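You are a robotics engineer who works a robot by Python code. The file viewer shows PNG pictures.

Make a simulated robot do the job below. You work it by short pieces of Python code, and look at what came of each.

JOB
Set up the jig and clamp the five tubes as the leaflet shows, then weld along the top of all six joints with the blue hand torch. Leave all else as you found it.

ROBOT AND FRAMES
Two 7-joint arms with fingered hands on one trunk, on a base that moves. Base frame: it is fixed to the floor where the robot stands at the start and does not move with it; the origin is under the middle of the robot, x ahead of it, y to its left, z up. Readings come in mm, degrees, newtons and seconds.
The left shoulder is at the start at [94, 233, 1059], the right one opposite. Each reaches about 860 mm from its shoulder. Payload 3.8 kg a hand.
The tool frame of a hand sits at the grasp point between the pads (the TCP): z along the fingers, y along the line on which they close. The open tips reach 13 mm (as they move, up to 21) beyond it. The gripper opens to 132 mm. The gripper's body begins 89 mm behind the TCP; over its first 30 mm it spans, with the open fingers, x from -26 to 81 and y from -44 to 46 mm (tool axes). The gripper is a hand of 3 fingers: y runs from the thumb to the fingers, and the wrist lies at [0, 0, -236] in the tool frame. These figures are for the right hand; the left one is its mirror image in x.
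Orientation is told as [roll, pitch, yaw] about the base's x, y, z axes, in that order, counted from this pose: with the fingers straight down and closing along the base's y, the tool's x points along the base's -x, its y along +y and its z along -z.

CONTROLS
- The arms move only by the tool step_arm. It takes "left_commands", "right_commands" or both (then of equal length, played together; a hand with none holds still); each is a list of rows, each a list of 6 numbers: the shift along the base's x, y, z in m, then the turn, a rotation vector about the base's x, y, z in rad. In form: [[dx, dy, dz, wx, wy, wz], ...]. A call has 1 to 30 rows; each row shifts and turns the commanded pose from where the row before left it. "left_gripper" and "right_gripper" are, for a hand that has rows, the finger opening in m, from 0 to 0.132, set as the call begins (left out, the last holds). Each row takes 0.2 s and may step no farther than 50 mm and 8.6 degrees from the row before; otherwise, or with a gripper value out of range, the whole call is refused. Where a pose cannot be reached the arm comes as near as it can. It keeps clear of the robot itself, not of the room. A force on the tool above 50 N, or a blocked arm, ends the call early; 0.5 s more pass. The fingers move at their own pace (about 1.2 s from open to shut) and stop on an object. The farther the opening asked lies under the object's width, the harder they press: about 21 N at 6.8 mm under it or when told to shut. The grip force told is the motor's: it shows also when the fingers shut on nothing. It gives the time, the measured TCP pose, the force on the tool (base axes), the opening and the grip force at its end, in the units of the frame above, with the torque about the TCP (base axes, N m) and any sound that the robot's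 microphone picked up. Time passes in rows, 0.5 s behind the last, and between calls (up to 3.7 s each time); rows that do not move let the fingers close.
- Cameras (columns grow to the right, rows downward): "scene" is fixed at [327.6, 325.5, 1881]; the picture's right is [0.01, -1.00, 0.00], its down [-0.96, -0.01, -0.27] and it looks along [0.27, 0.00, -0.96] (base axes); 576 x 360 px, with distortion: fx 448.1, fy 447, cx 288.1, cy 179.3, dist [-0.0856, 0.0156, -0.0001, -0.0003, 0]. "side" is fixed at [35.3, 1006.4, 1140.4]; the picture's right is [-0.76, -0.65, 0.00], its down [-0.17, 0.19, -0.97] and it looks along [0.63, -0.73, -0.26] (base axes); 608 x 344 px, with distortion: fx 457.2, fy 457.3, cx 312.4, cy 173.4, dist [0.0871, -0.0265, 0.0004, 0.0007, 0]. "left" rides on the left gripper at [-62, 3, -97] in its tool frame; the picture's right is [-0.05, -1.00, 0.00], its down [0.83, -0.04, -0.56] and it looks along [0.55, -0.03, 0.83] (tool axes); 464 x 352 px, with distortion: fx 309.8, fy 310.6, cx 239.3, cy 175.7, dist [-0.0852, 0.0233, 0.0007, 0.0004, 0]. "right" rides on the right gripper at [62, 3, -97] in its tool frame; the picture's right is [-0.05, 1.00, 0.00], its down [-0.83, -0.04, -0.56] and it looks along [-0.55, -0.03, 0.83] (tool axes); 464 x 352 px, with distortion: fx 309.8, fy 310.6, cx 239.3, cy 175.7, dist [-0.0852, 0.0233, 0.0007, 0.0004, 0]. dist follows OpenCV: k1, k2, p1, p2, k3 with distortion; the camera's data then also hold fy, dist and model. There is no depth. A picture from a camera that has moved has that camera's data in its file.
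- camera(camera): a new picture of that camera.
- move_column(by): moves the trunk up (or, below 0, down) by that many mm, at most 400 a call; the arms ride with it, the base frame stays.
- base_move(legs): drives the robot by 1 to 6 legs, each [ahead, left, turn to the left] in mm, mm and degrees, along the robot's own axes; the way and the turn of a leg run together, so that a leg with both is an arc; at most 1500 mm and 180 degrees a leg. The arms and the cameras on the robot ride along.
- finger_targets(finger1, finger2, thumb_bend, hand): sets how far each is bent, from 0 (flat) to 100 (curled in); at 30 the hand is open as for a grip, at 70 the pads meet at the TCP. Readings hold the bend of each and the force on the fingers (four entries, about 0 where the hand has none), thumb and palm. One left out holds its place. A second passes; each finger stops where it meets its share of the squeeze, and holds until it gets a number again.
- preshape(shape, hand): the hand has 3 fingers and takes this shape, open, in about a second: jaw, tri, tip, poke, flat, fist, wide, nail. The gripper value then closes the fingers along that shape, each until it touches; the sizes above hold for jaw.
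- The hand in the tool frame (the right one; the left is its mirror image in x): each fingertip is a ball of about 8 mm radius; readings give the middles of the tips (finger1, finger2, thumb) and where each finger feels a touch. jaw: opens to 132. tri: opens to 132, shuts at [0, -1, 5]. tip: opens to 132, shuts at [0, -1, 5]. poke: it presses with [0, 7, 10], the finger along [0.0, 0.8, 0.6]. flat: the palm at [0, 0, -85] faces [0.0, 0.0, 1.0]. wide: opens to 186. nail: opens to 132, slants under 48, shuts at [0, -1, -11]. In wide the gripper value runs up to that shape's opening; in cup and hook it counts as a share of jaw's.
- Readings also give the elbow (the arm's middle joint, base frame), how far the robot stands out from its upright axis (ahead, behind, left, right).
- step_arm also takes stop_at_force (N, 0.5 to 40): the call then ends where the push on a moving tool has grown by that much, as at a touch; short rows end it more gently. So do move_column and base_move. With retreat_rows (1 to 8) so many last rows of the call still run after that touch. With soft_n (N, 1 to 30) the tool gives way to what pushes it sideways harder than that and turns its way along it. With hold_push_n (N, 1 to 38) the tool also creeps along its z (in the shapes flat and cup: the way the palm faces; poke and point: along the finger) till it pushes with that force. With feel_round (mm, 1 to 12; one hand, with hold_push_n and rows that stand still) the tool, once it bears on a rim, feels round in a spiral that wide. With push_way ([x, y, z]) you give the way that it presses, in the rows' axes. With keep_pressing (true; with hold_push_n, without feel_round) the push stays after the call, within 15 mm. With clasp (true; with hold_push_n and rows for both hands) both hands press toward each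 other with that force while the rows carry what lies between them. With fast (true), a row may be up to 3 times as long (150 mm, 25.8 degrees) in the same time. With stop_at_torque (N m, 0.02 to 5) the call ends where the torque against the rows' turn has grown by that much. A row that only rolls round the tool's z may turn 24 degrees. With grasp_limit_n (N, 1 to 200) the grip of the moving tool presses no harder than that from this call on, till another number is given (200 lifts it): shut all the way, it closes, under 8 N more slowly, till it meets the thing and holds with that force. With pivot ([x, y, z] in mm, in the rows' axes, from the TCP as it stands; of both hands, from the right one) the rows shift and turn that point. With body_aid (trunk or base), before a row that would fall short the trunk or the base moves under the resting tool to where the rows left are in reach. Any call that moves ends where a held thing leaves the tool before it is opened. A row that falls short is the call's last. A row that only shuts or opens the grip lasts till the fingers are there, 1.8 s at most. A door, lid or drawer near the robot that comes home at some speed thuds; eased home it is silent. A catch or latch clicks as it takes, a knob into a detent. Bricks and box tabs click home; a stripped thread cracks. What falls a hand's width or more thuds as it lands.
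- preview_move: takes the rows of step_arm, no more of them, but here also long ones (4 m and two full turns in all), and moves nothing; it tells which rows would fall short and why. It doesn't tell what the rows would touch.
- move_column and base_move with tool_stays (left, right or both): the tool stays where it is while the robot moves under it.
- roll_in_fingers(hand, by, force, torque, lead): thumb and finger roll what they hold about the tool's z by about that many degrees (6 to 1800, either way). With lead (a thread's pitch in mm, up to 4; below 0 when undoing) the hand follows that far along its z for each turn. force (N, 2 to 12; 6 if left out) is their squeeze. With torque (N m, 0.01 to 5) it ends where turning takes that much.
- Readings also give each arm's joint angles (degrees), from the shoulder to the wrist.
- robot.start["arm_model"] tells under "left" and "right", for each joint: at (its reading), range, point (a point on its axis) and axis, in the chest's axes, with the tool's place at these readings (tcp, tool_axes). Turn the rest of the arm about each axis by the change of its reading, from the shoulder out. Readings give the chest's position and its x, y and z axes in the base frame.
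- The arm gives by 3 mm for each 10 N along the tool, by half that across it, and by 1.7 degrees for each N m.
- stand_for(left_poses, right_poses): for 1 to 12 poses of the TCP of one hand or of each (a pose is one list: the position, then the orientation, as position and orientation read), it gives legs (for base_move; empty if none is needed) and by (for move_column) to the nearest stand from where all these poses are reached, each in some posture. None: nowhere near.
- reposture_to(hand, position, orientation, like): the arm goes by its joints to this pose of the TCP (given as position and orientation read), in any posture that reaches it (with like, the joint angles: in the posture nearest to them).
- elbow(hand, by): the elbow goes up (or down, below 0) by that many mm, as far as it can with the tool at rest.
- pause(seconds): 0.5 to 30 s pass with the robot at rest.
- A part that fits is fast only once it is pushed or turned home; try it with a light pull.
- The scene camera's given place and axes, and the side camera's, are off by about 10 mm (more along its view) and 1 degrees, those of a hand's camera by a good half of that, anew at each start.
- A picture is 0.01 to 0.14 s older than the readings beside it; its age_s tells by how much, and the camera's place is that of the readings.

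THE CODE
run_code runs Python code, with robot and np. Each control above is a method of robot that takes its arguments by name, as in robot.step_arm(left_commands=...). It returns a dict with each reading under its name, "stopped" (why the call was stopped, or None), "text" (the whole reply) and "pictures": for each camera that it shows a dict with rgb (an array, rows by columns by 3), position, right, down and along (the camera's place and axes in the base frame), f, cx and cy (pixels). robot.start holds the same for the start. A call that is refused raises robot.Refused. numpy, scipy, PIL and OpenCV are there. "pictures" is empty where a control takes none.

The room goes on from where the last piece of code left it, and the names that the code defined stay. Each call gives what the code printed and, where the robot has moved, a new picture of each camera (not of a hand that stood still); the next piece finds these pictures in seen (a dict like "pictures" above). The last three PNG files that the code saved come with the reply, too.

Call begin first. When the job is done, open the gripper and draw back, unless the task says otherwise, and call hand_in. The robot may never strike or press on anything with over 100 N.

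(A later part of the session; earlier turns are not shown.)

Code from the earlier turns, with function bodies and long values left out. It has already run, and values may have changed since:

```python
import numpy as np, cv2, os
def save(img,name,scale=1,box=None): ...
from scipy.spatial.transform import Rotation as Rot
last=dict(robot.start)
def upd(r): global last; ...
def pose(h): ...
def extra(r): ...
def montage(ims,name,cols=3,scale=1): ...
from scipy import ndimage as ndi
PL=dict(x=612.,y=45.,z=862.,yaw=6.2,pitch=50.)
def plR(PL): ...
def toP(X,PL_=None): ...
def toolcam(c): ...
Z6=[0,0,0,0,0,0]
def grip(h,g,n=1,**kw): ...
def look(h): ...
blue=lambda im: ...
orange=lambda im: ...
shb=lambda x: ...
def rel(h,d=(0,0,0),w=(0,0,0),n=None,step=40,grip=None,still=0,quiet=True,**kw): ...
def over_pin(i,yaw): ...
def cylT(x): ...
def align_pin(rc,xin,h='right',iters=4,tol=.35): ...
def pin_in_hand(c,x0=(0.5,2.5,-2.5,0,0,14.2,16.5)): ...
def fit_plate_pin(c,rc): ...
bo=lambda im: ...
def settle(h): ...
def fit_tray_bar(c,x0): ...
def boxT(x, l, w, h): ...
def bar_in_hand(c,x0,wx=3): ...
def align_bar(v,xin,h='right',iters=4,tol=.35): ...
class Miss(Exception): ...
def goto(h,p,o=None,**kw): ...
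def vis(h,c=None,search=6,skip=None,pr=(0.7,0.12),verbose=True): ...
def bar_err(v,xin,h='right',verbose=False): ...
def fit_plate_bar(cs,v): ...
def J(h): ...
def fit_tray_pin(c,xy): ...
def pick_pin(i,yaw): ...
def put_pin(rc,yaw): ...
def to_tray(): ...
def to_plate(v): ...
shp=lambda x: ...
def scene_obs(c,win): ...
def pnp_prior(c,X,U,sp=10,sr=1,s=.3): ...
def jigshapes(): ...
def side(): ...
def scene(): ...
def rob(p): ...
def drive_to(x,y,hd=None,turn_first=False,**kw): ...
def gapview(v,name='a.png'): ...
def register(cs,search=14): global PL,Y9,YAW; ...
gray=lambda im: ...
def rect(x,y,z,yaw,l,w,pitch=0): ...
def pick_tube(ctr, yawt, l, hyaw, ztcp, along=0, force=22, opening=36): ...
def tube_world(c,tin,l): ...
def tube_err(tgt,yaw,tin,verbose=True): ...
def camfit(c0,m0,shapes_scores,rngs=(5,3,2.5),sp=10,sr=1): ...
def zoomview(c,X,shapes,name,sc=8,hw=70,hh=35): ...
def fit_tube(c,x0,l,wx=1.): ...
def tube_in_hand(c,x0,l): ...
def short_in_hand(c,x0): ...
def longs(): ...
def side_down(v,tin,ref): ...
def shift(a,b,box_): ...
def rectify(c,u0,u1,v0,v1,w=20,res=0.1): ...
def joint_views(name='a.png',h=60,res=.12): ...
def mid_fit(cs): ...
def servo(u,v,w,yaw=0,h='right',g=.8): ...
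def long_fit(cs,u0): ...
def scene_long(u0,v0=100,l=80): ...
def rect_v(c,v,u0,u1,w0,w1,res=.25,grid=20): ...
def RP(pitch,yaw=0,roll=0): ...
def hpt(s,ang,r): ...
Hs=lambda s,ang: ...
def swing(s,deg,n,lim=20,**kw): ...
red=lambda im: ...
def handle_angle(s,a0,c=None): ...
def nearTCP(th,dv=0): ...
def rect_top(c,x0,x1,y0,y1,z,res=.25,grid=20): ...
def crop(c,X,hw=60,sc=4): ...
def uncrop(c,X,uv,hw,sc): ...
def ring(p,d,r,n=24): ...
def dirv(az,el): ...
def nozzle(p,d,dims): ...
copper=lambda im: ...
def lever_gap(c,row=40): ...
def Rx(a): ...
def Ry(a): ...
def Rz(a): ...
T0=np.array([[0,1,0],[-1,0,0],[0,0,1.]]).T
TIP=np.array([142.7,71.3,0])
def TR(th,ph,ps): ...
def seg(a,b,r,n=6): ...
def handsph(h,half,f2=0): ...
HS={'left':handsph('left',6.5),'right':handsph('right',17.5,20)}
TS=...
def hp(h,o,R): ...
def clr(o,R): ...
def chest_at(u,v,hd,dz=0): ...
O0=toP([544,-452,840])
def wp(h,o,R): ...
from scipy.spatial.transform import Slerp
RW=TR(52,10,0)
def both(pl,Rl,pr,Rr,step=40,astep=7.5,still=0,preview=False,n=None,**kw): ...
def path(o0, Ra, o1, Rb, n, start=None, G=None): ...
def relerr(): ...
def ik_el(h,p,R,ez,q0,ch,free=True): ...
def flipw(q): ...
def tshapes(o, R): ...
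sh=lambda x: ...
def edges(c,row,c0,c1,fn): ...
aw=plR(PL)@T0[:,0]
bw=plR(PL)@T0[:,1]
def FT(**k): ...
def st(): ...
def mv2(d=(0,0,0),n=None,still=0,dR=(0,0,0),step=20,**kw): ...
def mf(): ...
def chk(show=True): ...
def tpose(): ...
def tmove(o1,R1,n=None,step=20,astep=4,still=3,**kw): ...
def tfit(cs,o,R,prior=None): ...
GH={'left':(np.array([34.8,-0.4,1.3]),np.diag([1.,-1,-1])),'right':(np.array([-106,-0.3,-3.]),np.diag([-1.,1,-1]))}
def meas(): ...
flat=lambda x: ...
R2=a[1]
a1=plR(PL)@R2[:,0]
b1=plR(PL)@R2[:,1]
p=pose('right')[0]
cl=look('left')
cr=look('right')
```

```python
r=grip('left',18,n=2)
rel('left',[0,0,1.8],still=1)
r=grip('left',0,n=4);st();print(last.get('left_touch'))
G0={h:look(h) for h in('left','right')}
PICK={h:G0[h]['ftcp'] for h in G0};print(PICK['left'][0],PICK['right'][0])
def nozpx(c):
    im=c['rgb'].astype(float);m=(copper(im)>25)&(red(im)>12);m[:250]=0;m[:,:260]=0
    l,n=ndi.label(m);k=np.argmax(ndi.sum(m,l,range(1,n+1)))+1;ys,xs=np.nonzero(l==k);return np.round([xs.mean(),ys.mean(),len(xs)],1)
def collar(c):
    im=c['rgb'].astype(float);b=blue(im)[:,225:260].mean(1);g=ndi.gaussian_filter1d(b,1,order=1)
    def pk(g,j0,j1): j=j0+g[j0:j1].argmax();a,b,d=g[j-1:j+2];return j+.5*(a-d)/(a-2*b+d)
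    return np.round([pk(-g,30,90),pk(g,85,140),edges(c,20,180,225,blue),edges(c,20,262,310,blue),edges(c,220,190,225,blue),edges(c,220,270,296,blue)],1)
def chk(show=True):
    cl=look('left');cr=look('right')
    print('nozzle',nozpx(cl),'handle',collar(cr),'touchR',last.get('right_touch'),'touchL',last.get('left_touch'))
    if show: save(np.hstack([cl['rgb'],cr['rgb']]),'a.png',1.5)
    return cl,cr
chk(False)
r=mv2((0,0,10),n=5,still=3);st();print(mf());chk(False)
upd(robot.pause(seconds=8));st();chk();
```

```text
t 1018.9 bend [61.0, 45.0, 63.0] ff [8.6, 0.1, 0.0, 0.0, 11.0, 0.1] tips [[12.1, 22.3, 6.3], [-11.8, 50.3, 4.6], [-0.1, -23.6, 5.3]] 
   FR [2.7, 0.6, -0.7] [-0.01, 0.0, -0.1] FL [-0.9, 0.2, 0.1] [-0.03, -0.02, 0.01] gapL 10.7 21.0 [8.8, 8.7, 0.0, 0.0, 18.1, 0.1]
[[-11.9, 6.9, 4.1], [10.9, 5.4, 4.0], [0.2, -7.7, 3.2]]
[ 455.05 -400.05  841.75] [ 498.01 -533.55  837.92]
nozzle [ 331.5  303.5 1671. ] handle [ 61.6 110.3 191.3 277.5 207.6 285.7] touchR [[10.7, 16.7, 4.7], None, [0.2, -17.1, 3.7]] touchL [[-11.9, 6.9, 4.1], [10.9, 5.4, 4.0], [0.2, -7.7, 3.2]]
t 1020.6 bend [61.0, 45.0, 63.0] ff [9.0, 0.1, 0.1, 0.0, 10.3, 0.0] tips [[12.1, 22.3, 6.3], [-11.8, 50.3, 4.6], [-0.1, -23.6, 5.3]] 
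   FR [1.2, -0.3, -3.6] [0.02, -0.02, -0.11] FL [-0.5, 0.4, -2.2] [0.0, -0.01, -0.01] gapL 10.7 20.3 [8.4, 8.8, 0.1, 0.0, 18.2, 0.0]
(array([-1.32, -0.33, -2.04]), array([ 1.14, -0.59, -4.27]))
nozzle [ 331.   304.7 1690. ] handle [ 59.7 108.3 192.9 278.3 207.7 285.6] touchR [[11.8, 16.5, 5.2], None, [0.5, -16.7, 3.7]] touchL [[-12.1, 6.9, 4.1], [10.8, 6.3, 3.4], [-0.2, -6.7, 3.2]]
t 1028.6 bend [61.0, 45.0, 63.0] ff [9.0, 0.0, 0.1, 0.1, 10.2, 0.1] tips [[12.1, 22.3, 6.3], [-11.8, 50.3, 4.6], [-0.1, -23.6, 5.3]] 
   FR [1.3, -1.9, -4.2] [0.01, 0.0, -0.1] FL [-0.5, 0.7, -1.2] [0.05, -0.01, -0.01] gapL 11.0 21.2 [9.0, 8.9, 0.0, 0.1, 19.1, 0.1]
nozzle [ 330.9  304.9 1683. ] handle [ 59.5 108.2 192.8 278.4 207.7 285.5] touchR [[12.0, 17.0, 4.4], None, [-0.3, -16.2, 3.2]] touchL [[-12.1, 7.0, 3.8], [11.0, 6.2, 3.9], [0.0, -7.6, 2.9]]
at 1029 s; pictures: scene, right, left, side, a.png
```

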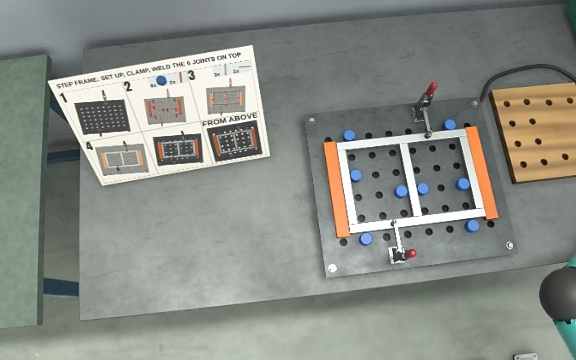

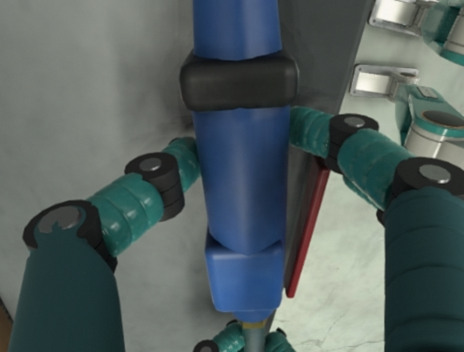

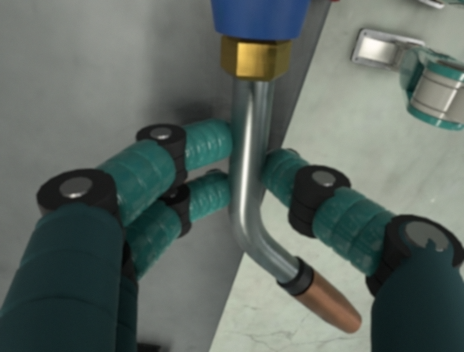

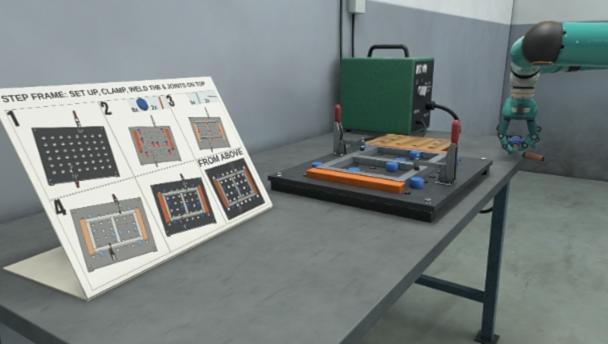

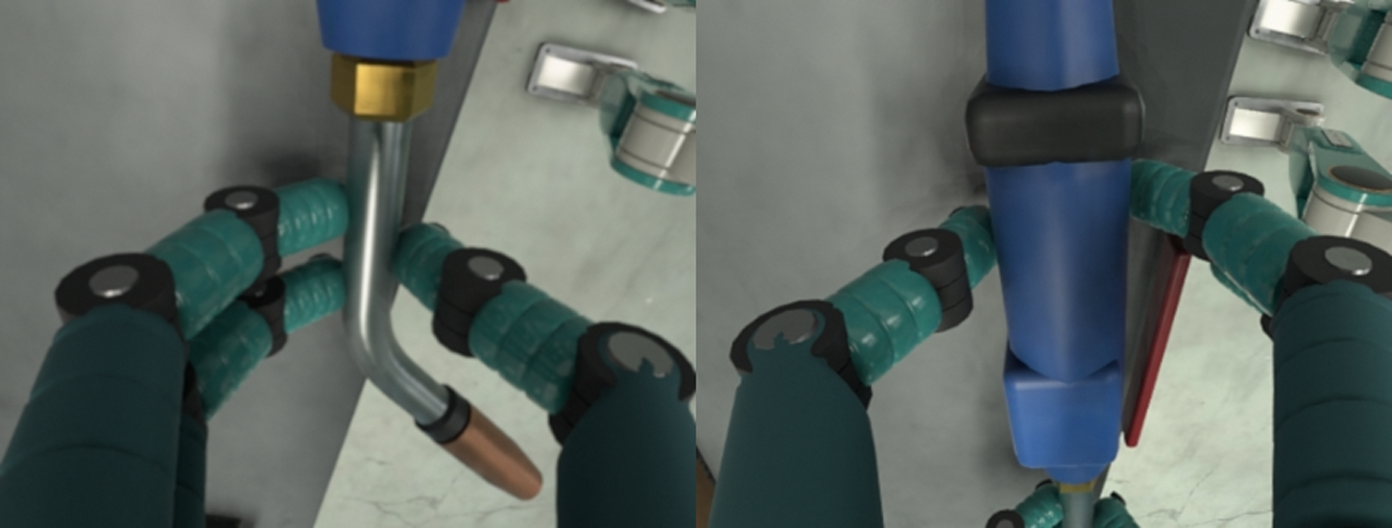

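```python
pl,pr=toP(PICK['left'][0]),toP(PICK['right'][0])
Rp=Rot.from_matrix([plR(PL).T@PICK[h][1]@GH[h][1].T for h in GH]).mean().as_matrix()
op=pl-Rp@np.array([34.8,-0.4,1.75])
for h,p in(('left',pl),('right',pr)): GH[h]=(Rp.T@(p-op),GH[h][1]);print(h,GH[h][0])
print(op,np.degrees(Rot.from_matrix(Rp@T0.T).as_rotvec()))
r=tmove(O0+[0,0,14],T0,step=8,astep=2);chk(False)
if not r['stopped']:
    FT(finger2=49);chk(False);print(last.get('right_touch'))
    FT(finger2=52);chk(True)
```

```text
left [34.8  -0.4   1.75]
right [-105.41   -2.72   -2.42]
[-213.58 -456.95  -17.68] [-0.15  0.15  9.78]
o [-136.66 -484.99   -2.66] tip [-208.17 -342.4    -2.22] rot err [ 0.2  -0.05  0.08] rel [ 0.6  1.8 -0.4] FL [ 0.36  0.23 -1.87] FR [-0.34 -0.99 -4.87] sum [ 0.76  0.14 -6.74] None  [9.2, 0.1, 0.0, 0.1, 9.5, 0.0] [9.0, 9.1, 0.1, 0.0, 18.7, 0.0]
nozzle [ 329.4  304.3 1744. ] handle [ 60.  108.6 193.9 279.4 208.9 286.2] touchR [[12.7, 16.8, 4.7], None, [0.0, -16.0, 3.8]] touchL [[-12.5, 6.7, 4.0], [11.2, 6.6, 3.8], [0.0, -7.1, 2.9]]
t 1032.8 bend [60.0, 49.0, 62.0] ff [3.0, 0.0, 0.0, 0.0, 3.1, 0.0] tips [[12.2, 22.5, 6.5], [-11.7, 43.3, 5.1], [0.7, -23.5, 5.1]] 
   FR [-0.3, 0.1, -4.0] [0.01, 0.02, -0.04] FL [-0.6, -0.8, -2.0] [0.02, -0.03, 0.03] gapL 11.1 20.8 [9.2, 9.1, 0.1, 0.0, 18.9, 0.0]
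nozzle [ 329.6  305.5 1758. ] handle [ 58.4 106.3 195.1 279.  208.8 285.7] touchR [[11.4, 17.3, 5.3], None, [0.4, -16.8, 4.0]] touchL [[-12.2, 7.3, 4.2], [10.2, 6.3, 4.2], [-0.3, -7.1, 3.3]]
[[11.4, 17.3, 5.3], None, [0.4, -16.8, 4.0]]
t 1033.9 bend [61.0, 53.0, 61.0] ff [7.4, 2.1, 0.0, 0.1, 9.9, 0.0] tips [[12.2, 23.1, 7.1], [-12.1, 36.1, 6.5], [0.2, -23.0, 5.1]] 
   FR [0.1, -0.2, -5.6] [0.01, 0.03, -0.05] FL [-1.0, -0.8, -2.6] [-0.01, -0.01, 0.02] gapL 11.1 20.9 [9.1, 9.1, 0.0, 0.0, 18.9, 0.0]
nozzle [ 329.   303.2 1698. ] handle [ 59.7 108.  194.7 279.3 208.4 286. ] touchR [[11.7, 17.8, 5.0], [-11.5, 30.5, 5.2], [-0.5, -16.0, 3.2]] touchL [[-12.0, 7.3, 4.6], [10.7, 6.1, 4.2], [0.1, -6.3, 2.3]]
at 1034 s; pictures: scene, right, left, side, a.png
```

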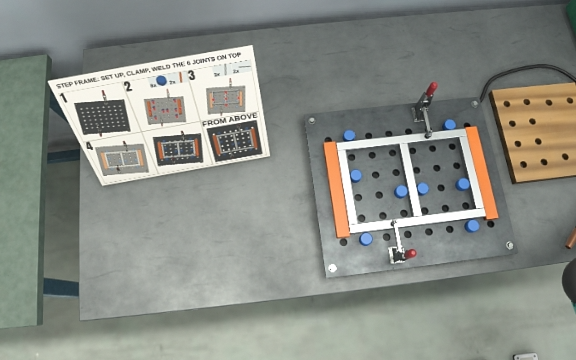

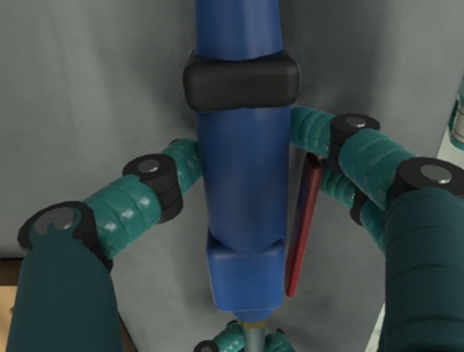

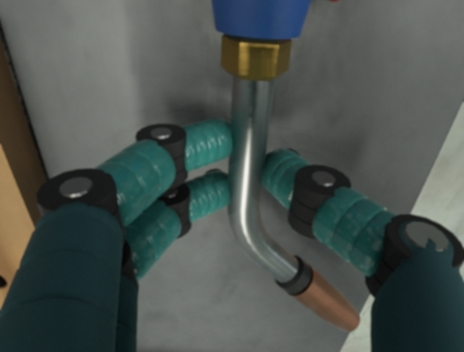

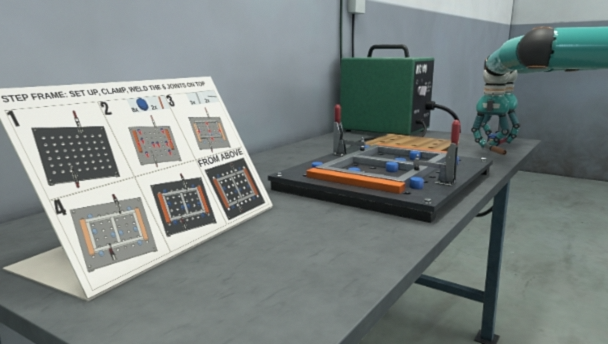

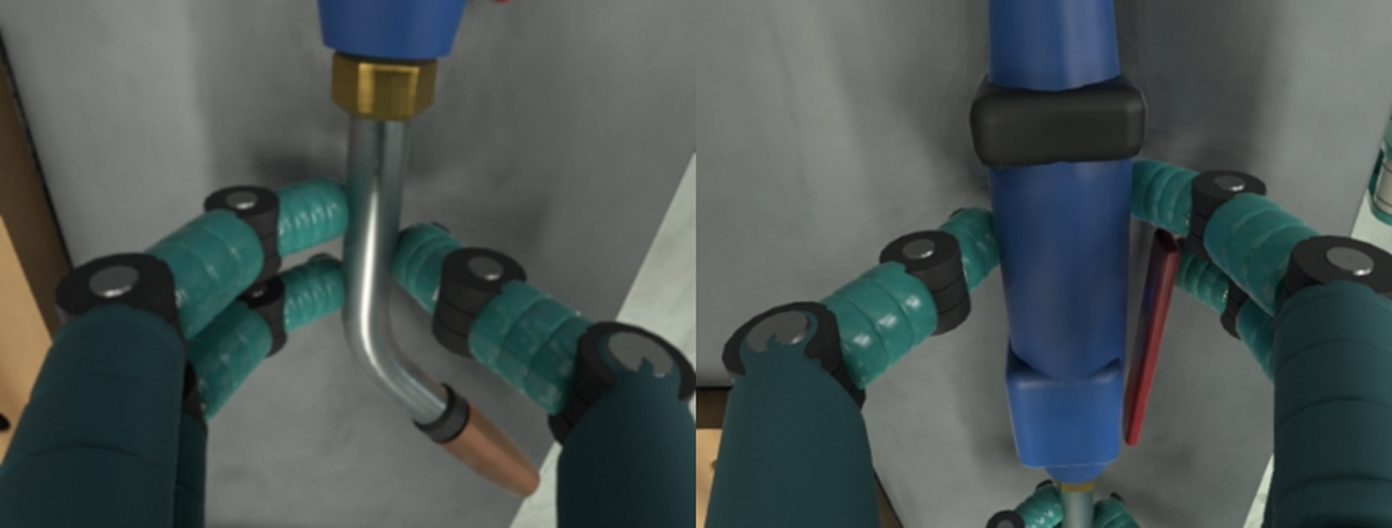

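```python
r=mv2((0,0,8),n=3,still=3);st()
def lev(c):
    # lever end column at a fixed row, relative to handle edge
    p=red(c['rgb'][183:188].astype(float)).mean(0);j=np.nonzero(p[280:345]>22)[0]+280
    return (j.min(),j.max()) if len(j) else None
print('rest',lev(G0['right']))
ims=[]
for b in(50.5,54.5,50.5):
    FT(finger2=b);c=chk(False);print('lever',lev(c[1]));ims.append(c[1]['rgb'][80:330,180:420])
    upd(robot.pause(seconds=.6));print('   after',last['right_finger forces'],last['right_fingertips'][1])
montage(ims,'a.png',3,2)
```

```text
t 1035.2 bend [61.0, 53.0, 61.0] ff [7.3, 2.1, 0.0, 0.1, 10.2, 0.0] tips [[12.2, 23.1, 7.1], [-12.1, 36.1, 6.5], [0.2, -23.0, 5.1]] 
   FR [0.3, 0.4, -5.7] [0.05, 0.01, -0.06] FL [-0.4, -0.4, -0.9] [0.01, -0.02, -0.01] gapL 11.1 21.1 [8.9, 9.2, 0.1, 0.1, 19.0, 0.0]
rest (np.int64(316), np.int64(325))
t 1036.5 bend [61.0, 51.0, 61.0] ff [4.4, 0.2, 0.0, 0.0, 5.2, 0.0] tips [[12.2, 23.1, 7.1], [-12.0, 40.2, 4.7], [-0.1, -24.9, 4.3]] 
   FR [1.0, 1.4, -4.4] [0.04, 0.01, -0.1] FL [-0.2, -0.3, -1.0] [0.04, -0.03, 0.01] gapL 11.1 20.8 [9.1, 9.2, 0.1, 0.1, 19.1, 0.0]
nozzle [ 329.2  305.7 1747. ] handle [ 56.8 104.4 193.9 276.9 207.8 283.8] touchR [[12.0, 16.4, 5.5], None, [0.7, -17.4, 2.7]] touchL [[-12.2, 7.1, 4.3], [11.4, 5.4, 3.8], [-0.5, -7.2, 2.5]]
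lever (np.int64(313), np.int64(321))
   after [8.3, 0.4, 0.0, 0.0, 9.2, 0.0] [-12.0, 40.2, 4.7]
t 1038.0 bend [62.0, 58.0, 60.0] ff [8.2, 3.1, 0.0, 0.0, 11.4, 0.0] tips [[11.1, 20.9, 5.8], [-12.1, 29.2, 3.8], [0.5, -24.4, 4.3]] 
   FR [-0.3, -0.9, -4.7] [-0.02, 0.03, -0.05] FL [1.1, -0.5, -1.9] [0.0, -0.02, 0.04] gapL 11.1 20.7 [9.7, 9.0, 0.0, 0.0, 19.0, 0.0]
   heard: click
nozzle [ 330.7  306.  1755. ] handle [ 57.5 105.1 188.3 271.4 205.2 287.2] touchR [[12.0, 16.1, 5.2], [-10.2, 23.6, 3.3], [-0.2, -18.3, 2.8]] touchL [[-12.0, 6.4, 4.1], [11.6, 6.0, 4.0], [0.2, -6.8, 3.4]]
lever (np.int64(290), np.int64(299))
   after [8.2, 3.1, 0.0, 0.0, 11.5, 0.1] [-12.1, 29.2, 3.8]
t 1039.5 bend [60.0, 49.0, 64.0] ff [9.0, 0.0, 0.0, 0.0, 10.3, 0.0] tips [[12.1, 24.4, 6.0], [-11.9, 43.5, 4.3], [-0.9, -22.5, 4.6]] 
   FR [1.7, 0.1, -5.0] [0.01, 0.02, -0.16] FL [-1.1, -1.0, -1.0] [0.0, -0.01, -0.04] gapL 11.1 20.8 [8.6, 9.5, 0.0, 0.0, 19.2, 0.1]
nozzle [ 328.2  307.5 1732. ] handle [ 55.7 103.  201.7 283.9 211.6 287.2] touchR [[11.5, 19.6, 4.4], None, [-0.2, -15.0, 4.9]] touchL [[-11.5, 7.2, 3.7], [10.9, 5.8, 4.6], [0.3, -7.2, 2.7]]
lever (np.int64(316), np.int64(326))
   after [8.9, 0.2, 0.0, 0.0, 10.3, 0.1] [-12.4, 42.0, 3.6]
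at 1040 s; pictures: scene, right, left, side, a.png
```

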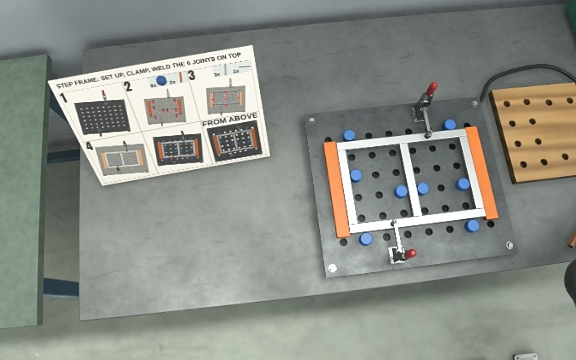

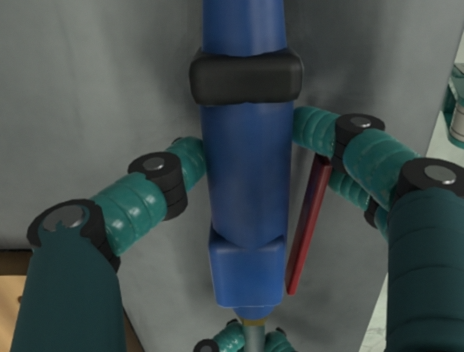

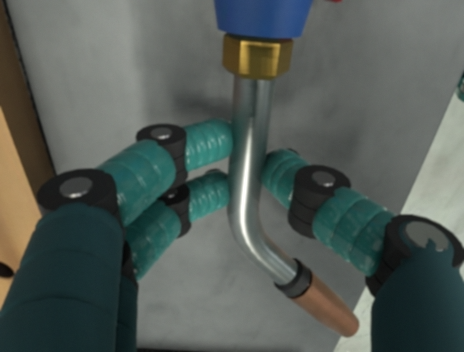

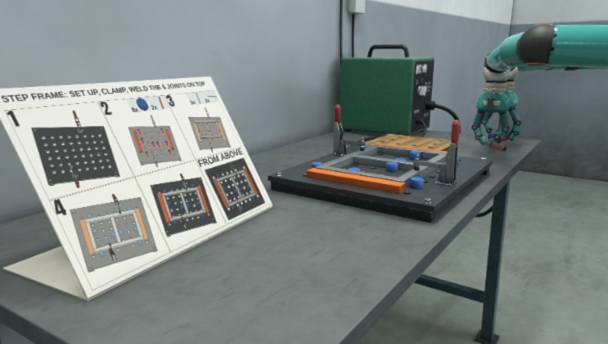

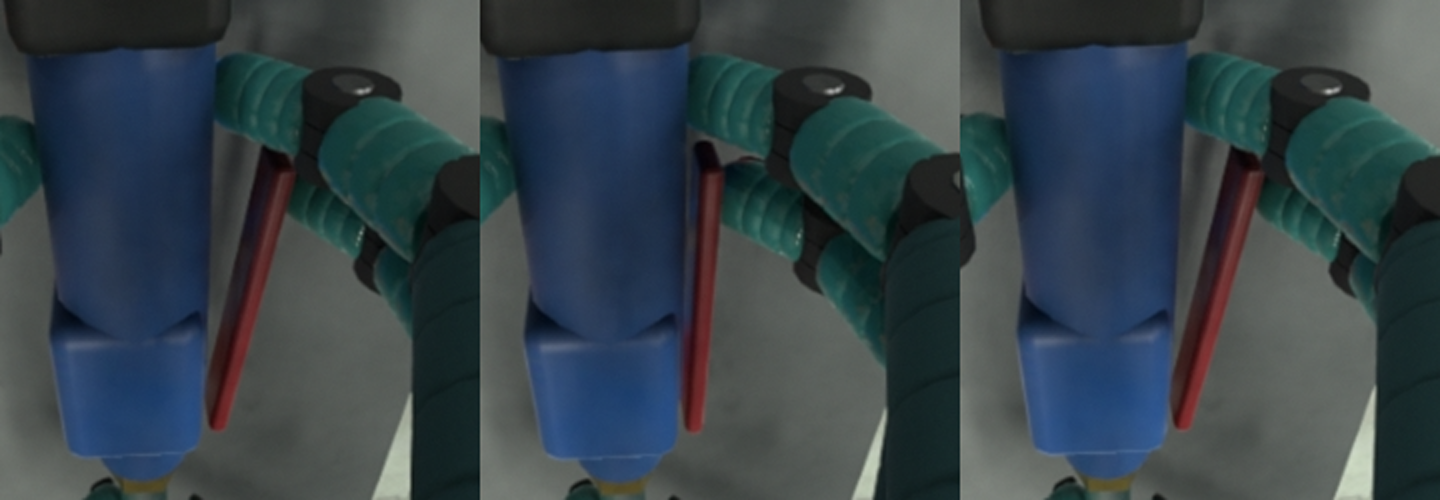

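```python
o_,R_=tpose();print(o_)
r=tmove(O0+[0,0,8],T0,step=4)
for k in range(4):
    r=mv2((0,0,-2),n=2,still=3);fl,fr=mf();print(fl,fr,pose('left')[0][2],pose('right')[0][2])
    if (fl+fr)[2]>-2: break
r=upd(robot.step_arm(right_commands=[[0,0,.003,0,0,0]]*4+[Z6]*4,right_gripper=.1));st()
FT(finger1=54,finger2=46,thumb_bend=54)
p=pose('right')[0];rel('right',[0,0,837.5-p[2]],n=4,still=2)
cl=look('left');cr=look('right');tl=toolcam(cl);tr=toolcam(cr);print(cl['ftcp'][0],cr['ftcp'][0],last['left_force']);meas()
```

```text
[-137.51 -485.28    5.29]
o [-138.05 -484.51  -10.48] tip [-209.31 -341.79  -10.42] rot err [ 0.    0.05 -0.02] rel [-1.3 -0.2  2.3] FL [ 0.35  0.77 -2.58] FR [-1.38 -1.07 -3.71] sum [ 0.42 -0.99 -6.29] None  [9.1, 0.0, 0.1, 0.0, 10.0, 0.1] [9.0, 9.1, 0.0, 0.1, 19.2, 0.0]
[-0.71 -0.11 -2.54] [ 0.97 -0.14 -3.23] 845.9 843.6
[-0.71 -0.19 -3.  ] [ 0.54  0.22 -1.24] 843.6 842.9
[-0.75 -0.08 -3.27] [0.63 0.16 1.81] 843.3 840.8
t 1047.0 bend [40.0, 39.0, 39.0] ff [0.1, 0.1, 0.1, 0.0, 0.0, 0.1] tips [[12.1, 57.1, 4.4], [-11.8, 59.7, 6.3], [-0.3, -58.3, 4.2]] 
   FR [-0.4, -0.1, 0.2] [0.01, -0.01, 0.0] FL [-0.5, 0.0, -3.1] [0.01, -0.02, -0.01] gapL 11.1 21.3 [9.3, 9.3, 0.1, 0.1, 18.6, 0.1]
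t 1047.9 bend [54.0, 45.0, 54.0] ff [0.1, 0.1, 0.0, 0.1, 0.1, 0.1] tips [[11.8, 35.1, 5.3], [-11.7, 47.1, 6.2], [0.1, -35.6, 4.2]] 
   FR [-0.1, 0.4, 0.5] [-0.01, 0.0, 0.03] FL [0.1, -0.3, -3.0] [0.03, 0.0, 0.0] gapL 11.1 21.0 [9.1, 9.4, 0.0, 0.0, 18.6, 0.0]
[ 540.22 -416.58  843.7 ] [ 558.83 -555.87  836.73] [-0.1, -0.6, -2.5]
R 20 [197.3 284.7] [51.24  1.81 -3.27] 26.5
R 125 [196.4 287.9] [16.38  0.57 -3.27] 33.0
R 160 [200.7 290.9] [ 1.61  1.31 -3.27] 34.9
R 220 [208.4 287.5] [-29.34   1.1   -3.27] 35.0
at 1049 s; pictures: scene, right, left, side, a.png
```

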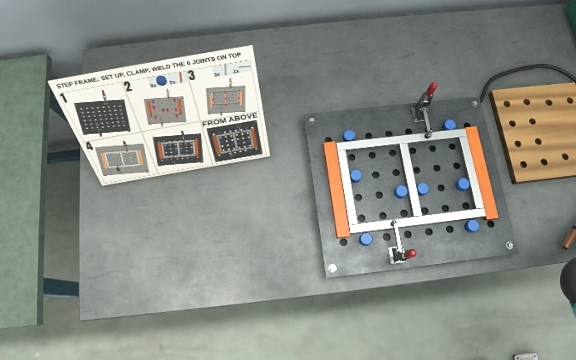

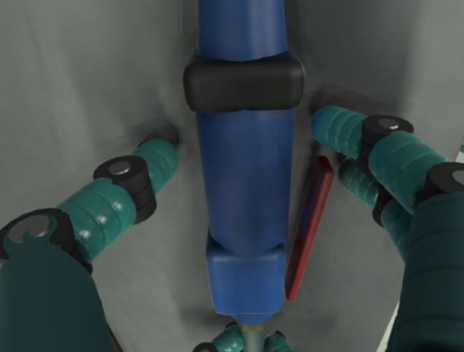

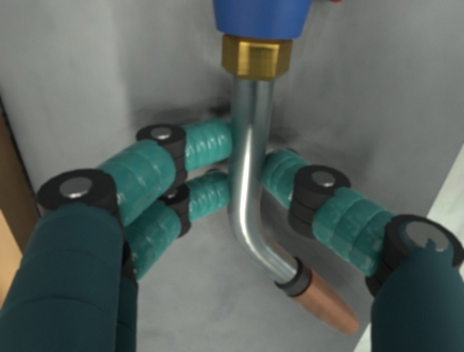

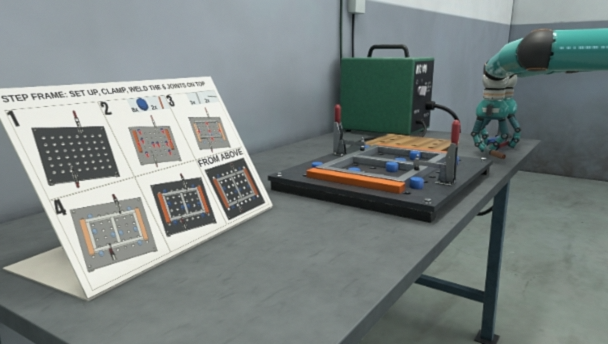

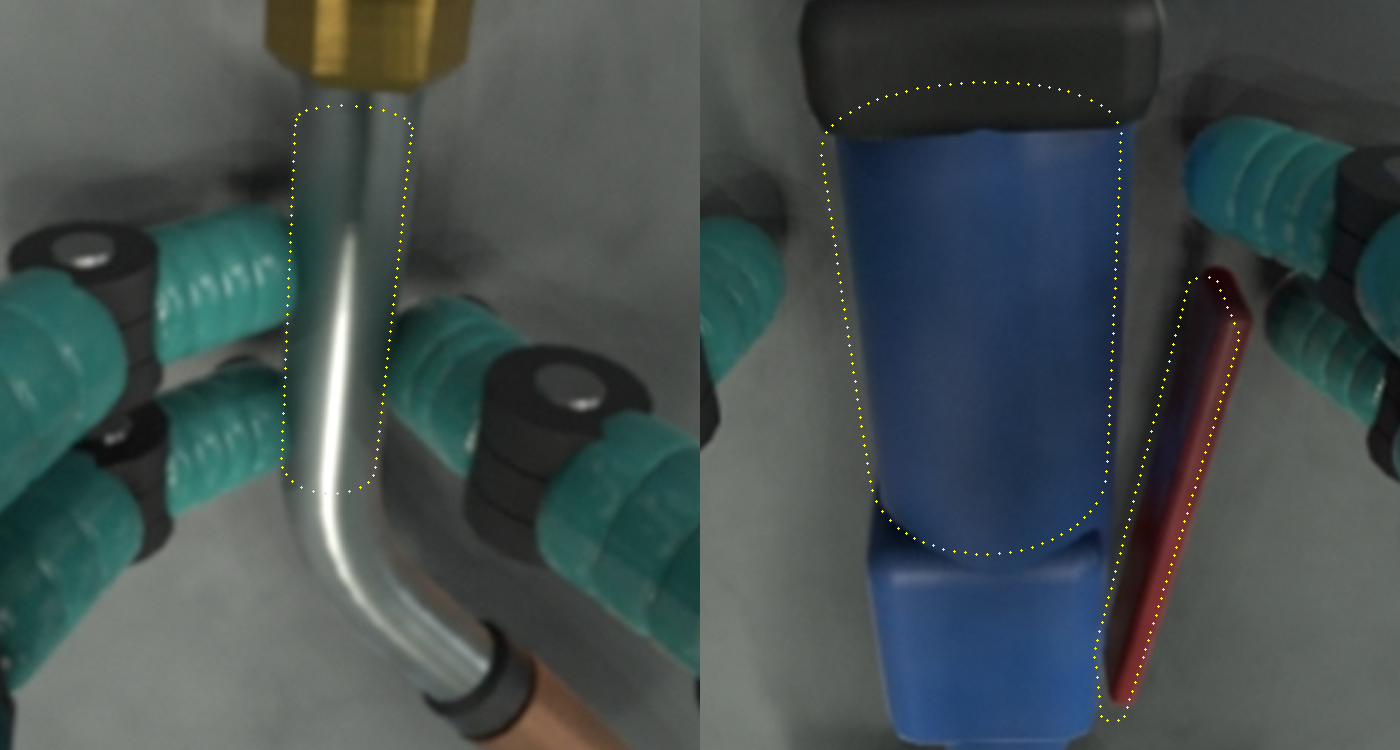

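```python
rel('right',-2*aw+1.3*bw+[0,0,.5],still=2);print(pose('right')[0])
FT(finger1=59,thumb_bend=59.5)
FT(finger1=63.5,thumb_bend=62.5);print(last.get('right_touch'))
G0={h:look(h) for h in('left','right')}
PICK={h:G0[h]['ftcp'] for h in G0};print(PICK['left'][0],PICK['right'][0]);chk(False)
r=mv2((0,0,15),n=5,still=4);st();print(mf());cl,cr=chk(True)
```

```text
[ 558.6 -558.6  837.1]
t 1051.0 bend [59.0, 46.0, 59.0] ff [0.0, 0.1, 0.0, 0.0, 0.1, 0.0] tips [[11.4, 25.6, 5.3], [-11.7, 47.1, 6.2], [-0.5, -27.7, 3.6]] 
   FR [-0.6, 0.2, -0.5] [-0.02, 0.04, 0.03] FL [-0.3, -1.0, -3.3] [-0.02, 0.0, -0.02] gapL 11.1 20.7 [9.5, 9.2, 0.1, 0.1, 18.7, 0.0]
t 1052.1 bend [62.0, 46.0, 62.0] ff [8.3, 0.0, 0.1, 0.1, 8.4, 0.1] tips [[12.5, 21.3, 5.8], [-11.7, 47.1, 6.2], [-0.2, -23.9, 5.0]] 
   FR [0.4, -0.3, -0.3] [-0.02, 0.02, -0.09] FL [-0.2, 0.1, -2.9] [0.02, -0.03, 0.0] gapL 11.1 21.5 [9.7, 8.8, 0.0, 0.0, 18.8, 0.0]
[[11.6, 16.1, 4.3], None, [-0.4, -17.6, 4.0]]
[ 540.13 -416.54  843.61] [ 558.02 -558.61  837.31]
nozzle [ 329.   305.2 1782. ] handle [ 69.3 117.7 190.8 276.1 205.  283.7] touchR [[11.6, 16.1, 4.3], None, [-0.4, -17.6, 4.0]] touchL [[-12.0, 7.3, 3.9], [10.8, 5.7, 4.3], [-0.7, -7.0, 2.7]]
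t 1054.0 bend [61.0, 46.0, 62.0] ff [8.4, 0.1, 0.1, 0.1, 9.1, 0.1] tips [[12.5, 22.5, 6.3], [-11.7, 47.1, 6.2], [0.0, -23.9, 4.3]] 
   FR [1.0, -0.5, -4.0] [0.03, 0.0, -0.08] FL [-0.2, 0.0, -1.6] [0.01, -0.02, 0.05] gapL 11.1 21.0 [9.7, 8.8, 0.0, 0.0, 19.2, 0.0]
(array([-0.63, -0.15, -2.16]), array([ 0.95,  0.05, -4.2 ]))
nozzle [ 328.9  306.9 1771. ] handle [ 67.6 115.6 192.3 276.9 205.6 284. ] touchR [[11.6, 16.6, 4.8], None, [0.2, -17.7, 3.3]] touchL [[-12.1, 6.9, 4.0], [11.6, 6.1, 3.8], [0.0, -6.5, 3.0]]
at 1054 s; pictures: scene, right, left, side, a.png
```

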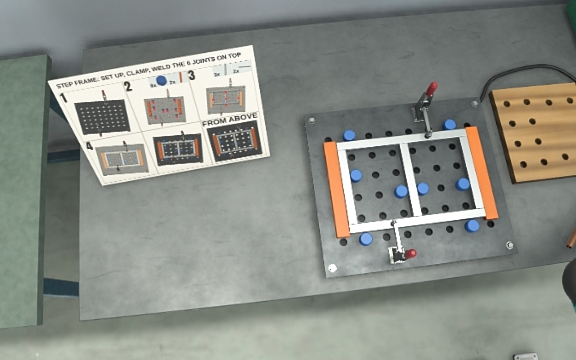

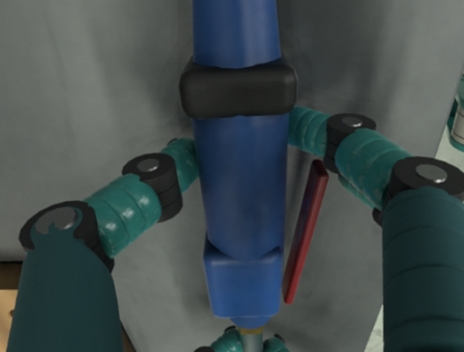

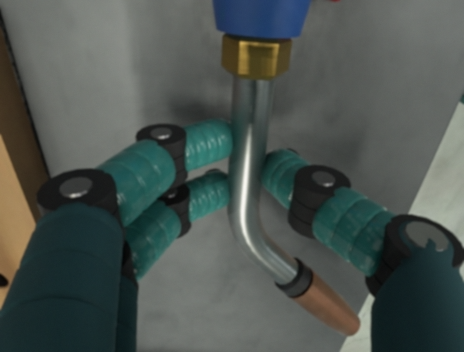

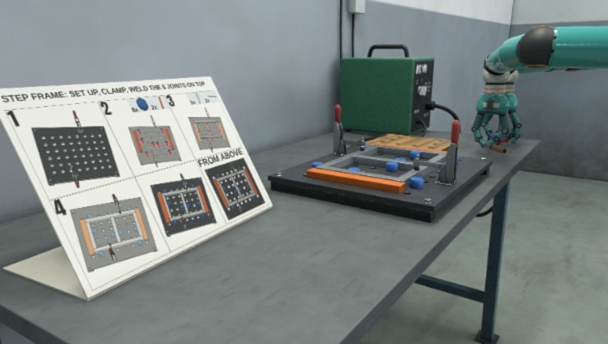

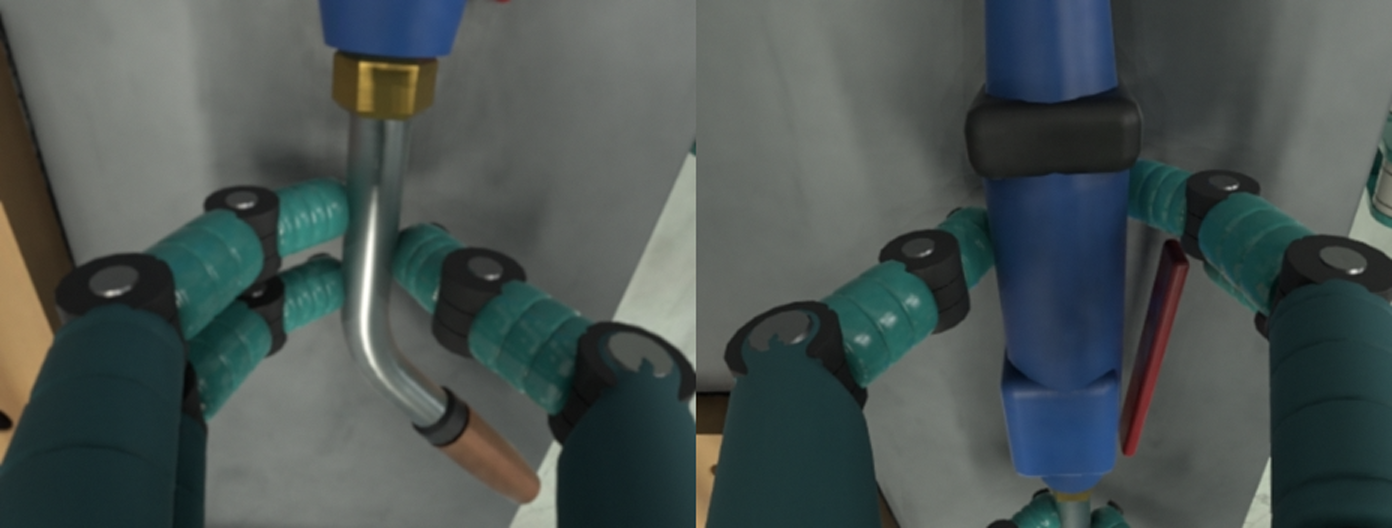

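```python
def regeo():
    # take the present hand readings as the rigid grip, keeping the left hand's place on the torch
    (pl,Rl),(pr,Rr)=pose('left'),pose('right');pl,pr=toP(pl),toP(pr)
    R=Rot.from_matrix([plR(PL).T@Rl@GH['left'][1].T,plR(PL).T@Rr@GH['right'][1].T]).mean().as_matrix()
    GH['right']=(GH['left'][0]+R.T@(pr-pl),GH['right'][1]);print(GH['right'][0])
regeo();GH0={h:(GH[h][0].copy(),GH[h][1]) for h in GH}
def lowest(R):
    m=[(TS[:26-8,:3]@R.T)[:,2]-TS[:26-8,3],[(R@TIP)[2]]]
    for h in GH:
        p,Rh=hp(h,np.zeros(3),R);m.append((HS[h][:,:3]@Rh.T+p)[:,2]-HS[h][:,3])
    return min(np.min(k) for k in m)
sl=Slerp([0,1],Rot.from_matrix([T0,RW]))
WP=[]
for f in(1/6,2/6,3/6,4/6,5/6,1):
    R=sl(f).as_matrix();o=np.array([-137+45*f,-485,-37.3+28-lowest(R)]);WP.append((o,R));print(round(f,2),o,o+R@TIP)
for o,R in WP[:3]:
    r=tmove(o,R,step=10,astep=3);chk(False)
    if r['stopped']:break
chk();
```

```text
[-107.63    1.17   -5.75]
0.17 [-129.5  -485.     27.18] [-214.65 -353.82   -4.25]
0.33 [-122.   -485.     55.68] [-212.38 -369.89   -7.8 ]
0.5 [-114.5 -485.    84.5] [-201.11 -389.36   -9.3 ]
0.67 [-107.  -485.   110.9] [-181.11 -410.8    -9.3 ]
0.83 [ -99.5  -485.    131.46] [-153.3  -432.65   -9.3 ]
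1 [ -92.   -485.    144.67] [-119.15 -453.33   -9.3 ]
o [-129.07 -484.71   28.28] tip [-214.31 -353.65   -3.46] rot err [-0.18  0.07  0.02] rel [-1.1 -0.6  1.1] FL [ 0.3   0.39 -1.28] FR [ 0.09  1.02 -6.01] sum [ 0.24 -0.46 -7.42] None  [8.7, 0.0, 0.0, 0.0, 7.7, 0.0] [9.9, 8.6, 0.1, 0.0, 19.1, 0.0]
nozzle [ 329.2  305.8 1765. ] handle [ 67.8 116.  193.  277.3 206.9 284.7] touchR [[12.0, 17.3, 4.6], None, [-0.2, -16.8, 3.5]] touchL [[-11.4, 6.7, 3.4], [10.8, 5.5, 4.2], [0.1, -6.1, 2.5]]
o [-122.82 -484.91   54.89] tip [-213.17 -369.56   -8.19] rot err [ 0.12  0.09 -0.06] rel [ 1.   0.1 -1.4] FL [-0.27  0.96 -0.49] FR [ 2.05  2.09 -5.55] sum [-0.39 -0.1  -6.99] None  [9.3, 0.0, 0.0, 0.0, 7.0, 0.0] [9.7, 8.8, 0.0, 0.0, 19.4, 0.0]
nozzle [ 327.9  308.5 1818. ] handle [ 67.1 115.2 196.  279.6 207.2 284.4] touchR [[12.0, 17.3, 6.4], None, [0.0, -15.8, 3.3]] touchL [[-12.5, 7.2, 3.4], [11.4, 5.4, 4.5], [0.5, -7.5, 2.8]]
o [-113.31 -484.52   84.59] tip [-199.71 -388.72   -9.24] rot err [-0.04  0.02 -0.15] rel [-1.3 -1.3 -1.9] FL [ 0.44  0.11 -0.55] FR [ 2.94  3.98 -4.95] sum [-0.37  0.26 -7.63] None  [9.9, 0.0, 0.1, 0.0, 6.3, 0.0] [10.0, 8.9, 0.0, 0.0, 19.5, 0.0]
nozzle [ 328.2  308.9 1670. ] handle [ 67.8 115.8 200.1 283.8 208.4 285.3] touchR [[11.5, 18.6, 5.8], None, [-0.1, -14.7, 2.9]] touchL [[-12.6, 6.8, 4.5], [10.8, 5.7, 4.2], [-0.1, -7.2, 2.8]]
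nozzle [ 328.   308.7 1773. ] handle [ 67.7 115.8 200.1 283.8 208.4 285.5] touchR [[11.5, 18.6, 5.8], None, [-0.1, -14.7, 2.9]] touchL [[-12.6, 6.8, 4.5], [10.8, 5.7, 4.2], [-0.1, -7.2, 2.8]]
at 1060 s; pictures: scene, right, left, side, a.png
```

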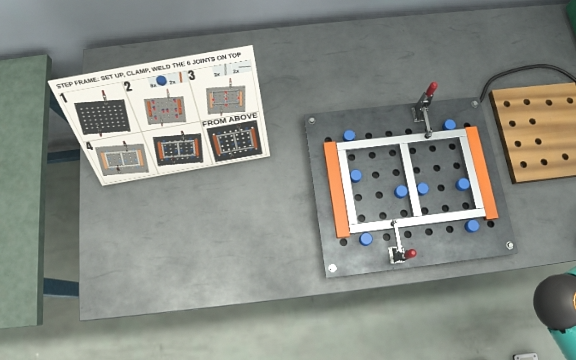

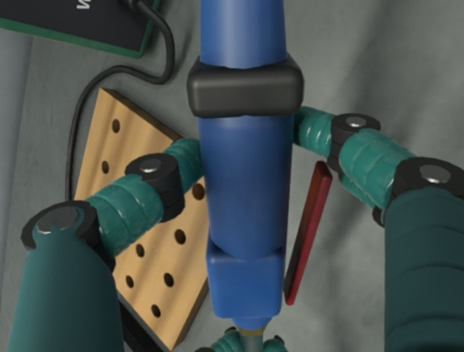

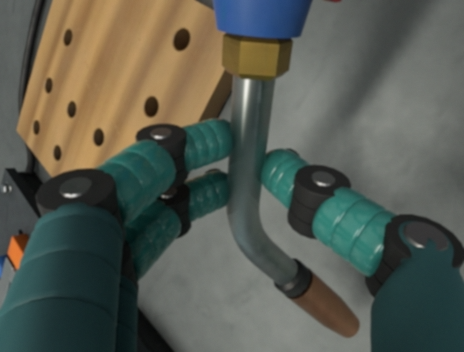

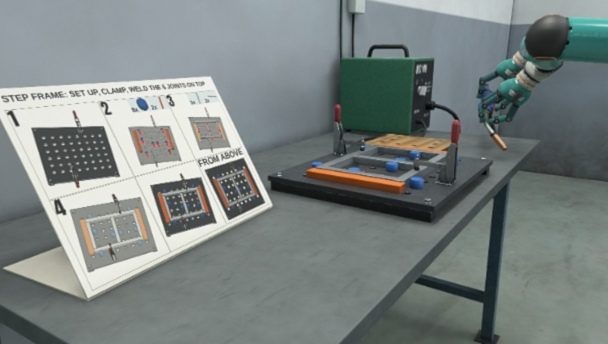

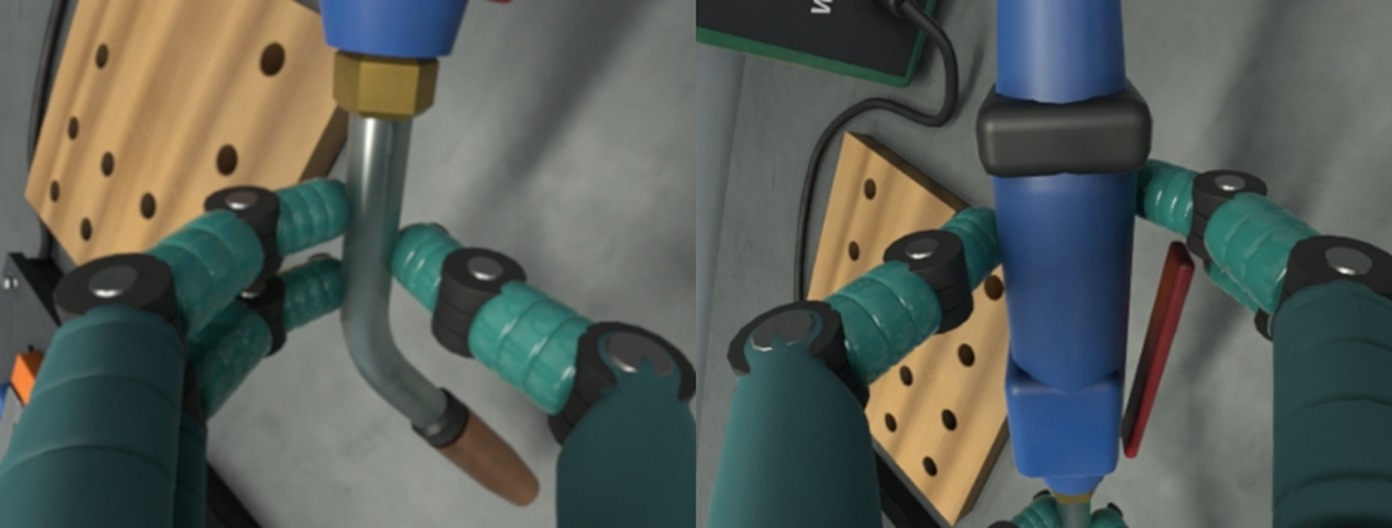

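```python
def tforce():
    o_,R_=tpose();fl,fr=mf();return fl@plR(PL)@R_,fr@plR(PL)@R_
def tmove(o1,R1,n=None,step=20,astep=4,still=3,bal=True,quiet=False,**kw):
    o0,Ra=tpose();o1=np.array(o1,float)
    n=n or max(1,int(np.ceil(max(np.linalg.norm(o1-o0)/step,np.degrees(Rot.from_matrix(R1@Ra.T).magnitude())/astep))))
    rw=path(o0,Ra,o1,R1,n)
    if bal:
        fl,fr=tforce();da=np.clip((fr[0]-max(0,.2*(fl+fr)[0]))/4,-1,1)
        # keep both hands' orientations on the common frame
        for h in rw:
            e=Rot.from_matrix(plR(PL)@Ra@GH[h][1]@pose(h)[1].T).as_rotvec()*.6
            d=plR(PL)@Ra[:,0]*da/1000*(h=='right')
            rw[h]=[list(np.array(x)+np.r_[d,e]/n) for x in rw[h]]
    r=upd(robot.step_arm(left_commands=rw['left']+[Z6]*still,right_commands=rw['right']+[Z6]*still,**kw))
    o_,R_=tpose();fl,fr=tforce()
    if not quiet or r['stopped']: print('o',o_.round(1),'tip',(o_+R_@TIP).round(1),'rel',relerr()[0],'FL',fl.round(1),'FR',fr.round(1),'sum',sum(mf()).round(1),r['stopped'],extra(r),last['right_finger forces'][:5],last['left_finger forces'][:5])
    return r
for o,R in WP[3:]:
    r=tmove(o,R,step=10,astep=3);chk(False)
    if r['stopped']:break
chk();print(last['left_joint angles'],last['right_joint angles'])
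```

```text
o [-108.  -484.9  109.7] tip [-182.2 -411.3  -10.8] rel [-1.3 -0.5 -0.3] FL [0.9 0.4 0. ] FR [ 3.   4.7 -4.1] sum [-0.5 -0.5 -7.6] None  [10.2, 0.0, 0.1, 0.1, 5.8] [9.5, 9.4, 0.0, 0.0, 19.6]
nozzle [ 325.1  309.7 1672. ] handle [ 68.2 116.5 202.9 286.7 209.5 288.5] touchR [[11.8, 18.7, 4.8], None, [-0.4, -14.4, 2.6]] touchL [[-12.5, 7.5, 4.1], [11.4, 7.0, 3.1], [-0.4, -6.7, 2.8]]
o [-100.2 -485.2  132.1] tip [-154.2 -432.1   -8.3] rel [ 0.6 -1.2  0. ] FL [ 2.8 -0.2 -0.5] FR [ 2.2  5.7 -2.2] sum [-0.3 -0.5 -7.9] None  [9.9, 0.1, 0.0, 0.0, 5.6] [10.3, 9.3, 0.0, 0.0, 19.5]
nozzle [ 325.9  310.3 1770. ] handle [ 69.4 118.1 204.  288.7 210.8 289.9] touchR [[12.1, 19.8, 4.7], None, [-0.4, -14.1, 2.4]] touchL [[-11.6, 6.7, 4.0], [10.9, 7.3, 4.7], [0.1, -6.8, 2.3]]
o [ -91.8 -484.8  144.5] tip [-119.1 -453.5   -9.5] rel [-0.4 -0.7 -1.1] FL [ 3.2 -0.2 -0. ] FR [ 2.6  5.4 -0.4] sum [-0.8 -0.7 -7.7] None  [9.2, 0.1, 0.1, 0.0, 5.4] [10.9, 9.5, 0.0, 0.0, 19.8]
nozzle [ 325.5  313.1 1783. ] handle [ 71.4 120.4 206.9 291.9 210.7 290.4] touchR [[12.3, 19.9, 4.3], None, [-1.0, -14.1, 2.2]] touchL [[-11.5, 7.0, 4.5], [10.5, 7.4, 3.8], [-0.4, -6.3, 2.9]]
nozzle [ 325.6  313.4 1718. ] handle [ 71.5 120.4 206.9 292.  210.7 290.4] touchR [[12.3, 19.9, 4.3], None, [-1.0, -14.1, 2.2]] touchL [[-11.5, 7.0, 4.5], [10.5, 7.4, 3.8], [-0.4, -6.3, 2.9]]
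[95.2, 40.1, -84.2, 122.3, -4.0, -101.9, 152.8] [121.2, 51.7, -93.0, 125.1, 19.0, -93.4, -122.8]
at 1066 s; pictures: scene, right, left, side, a.png
```

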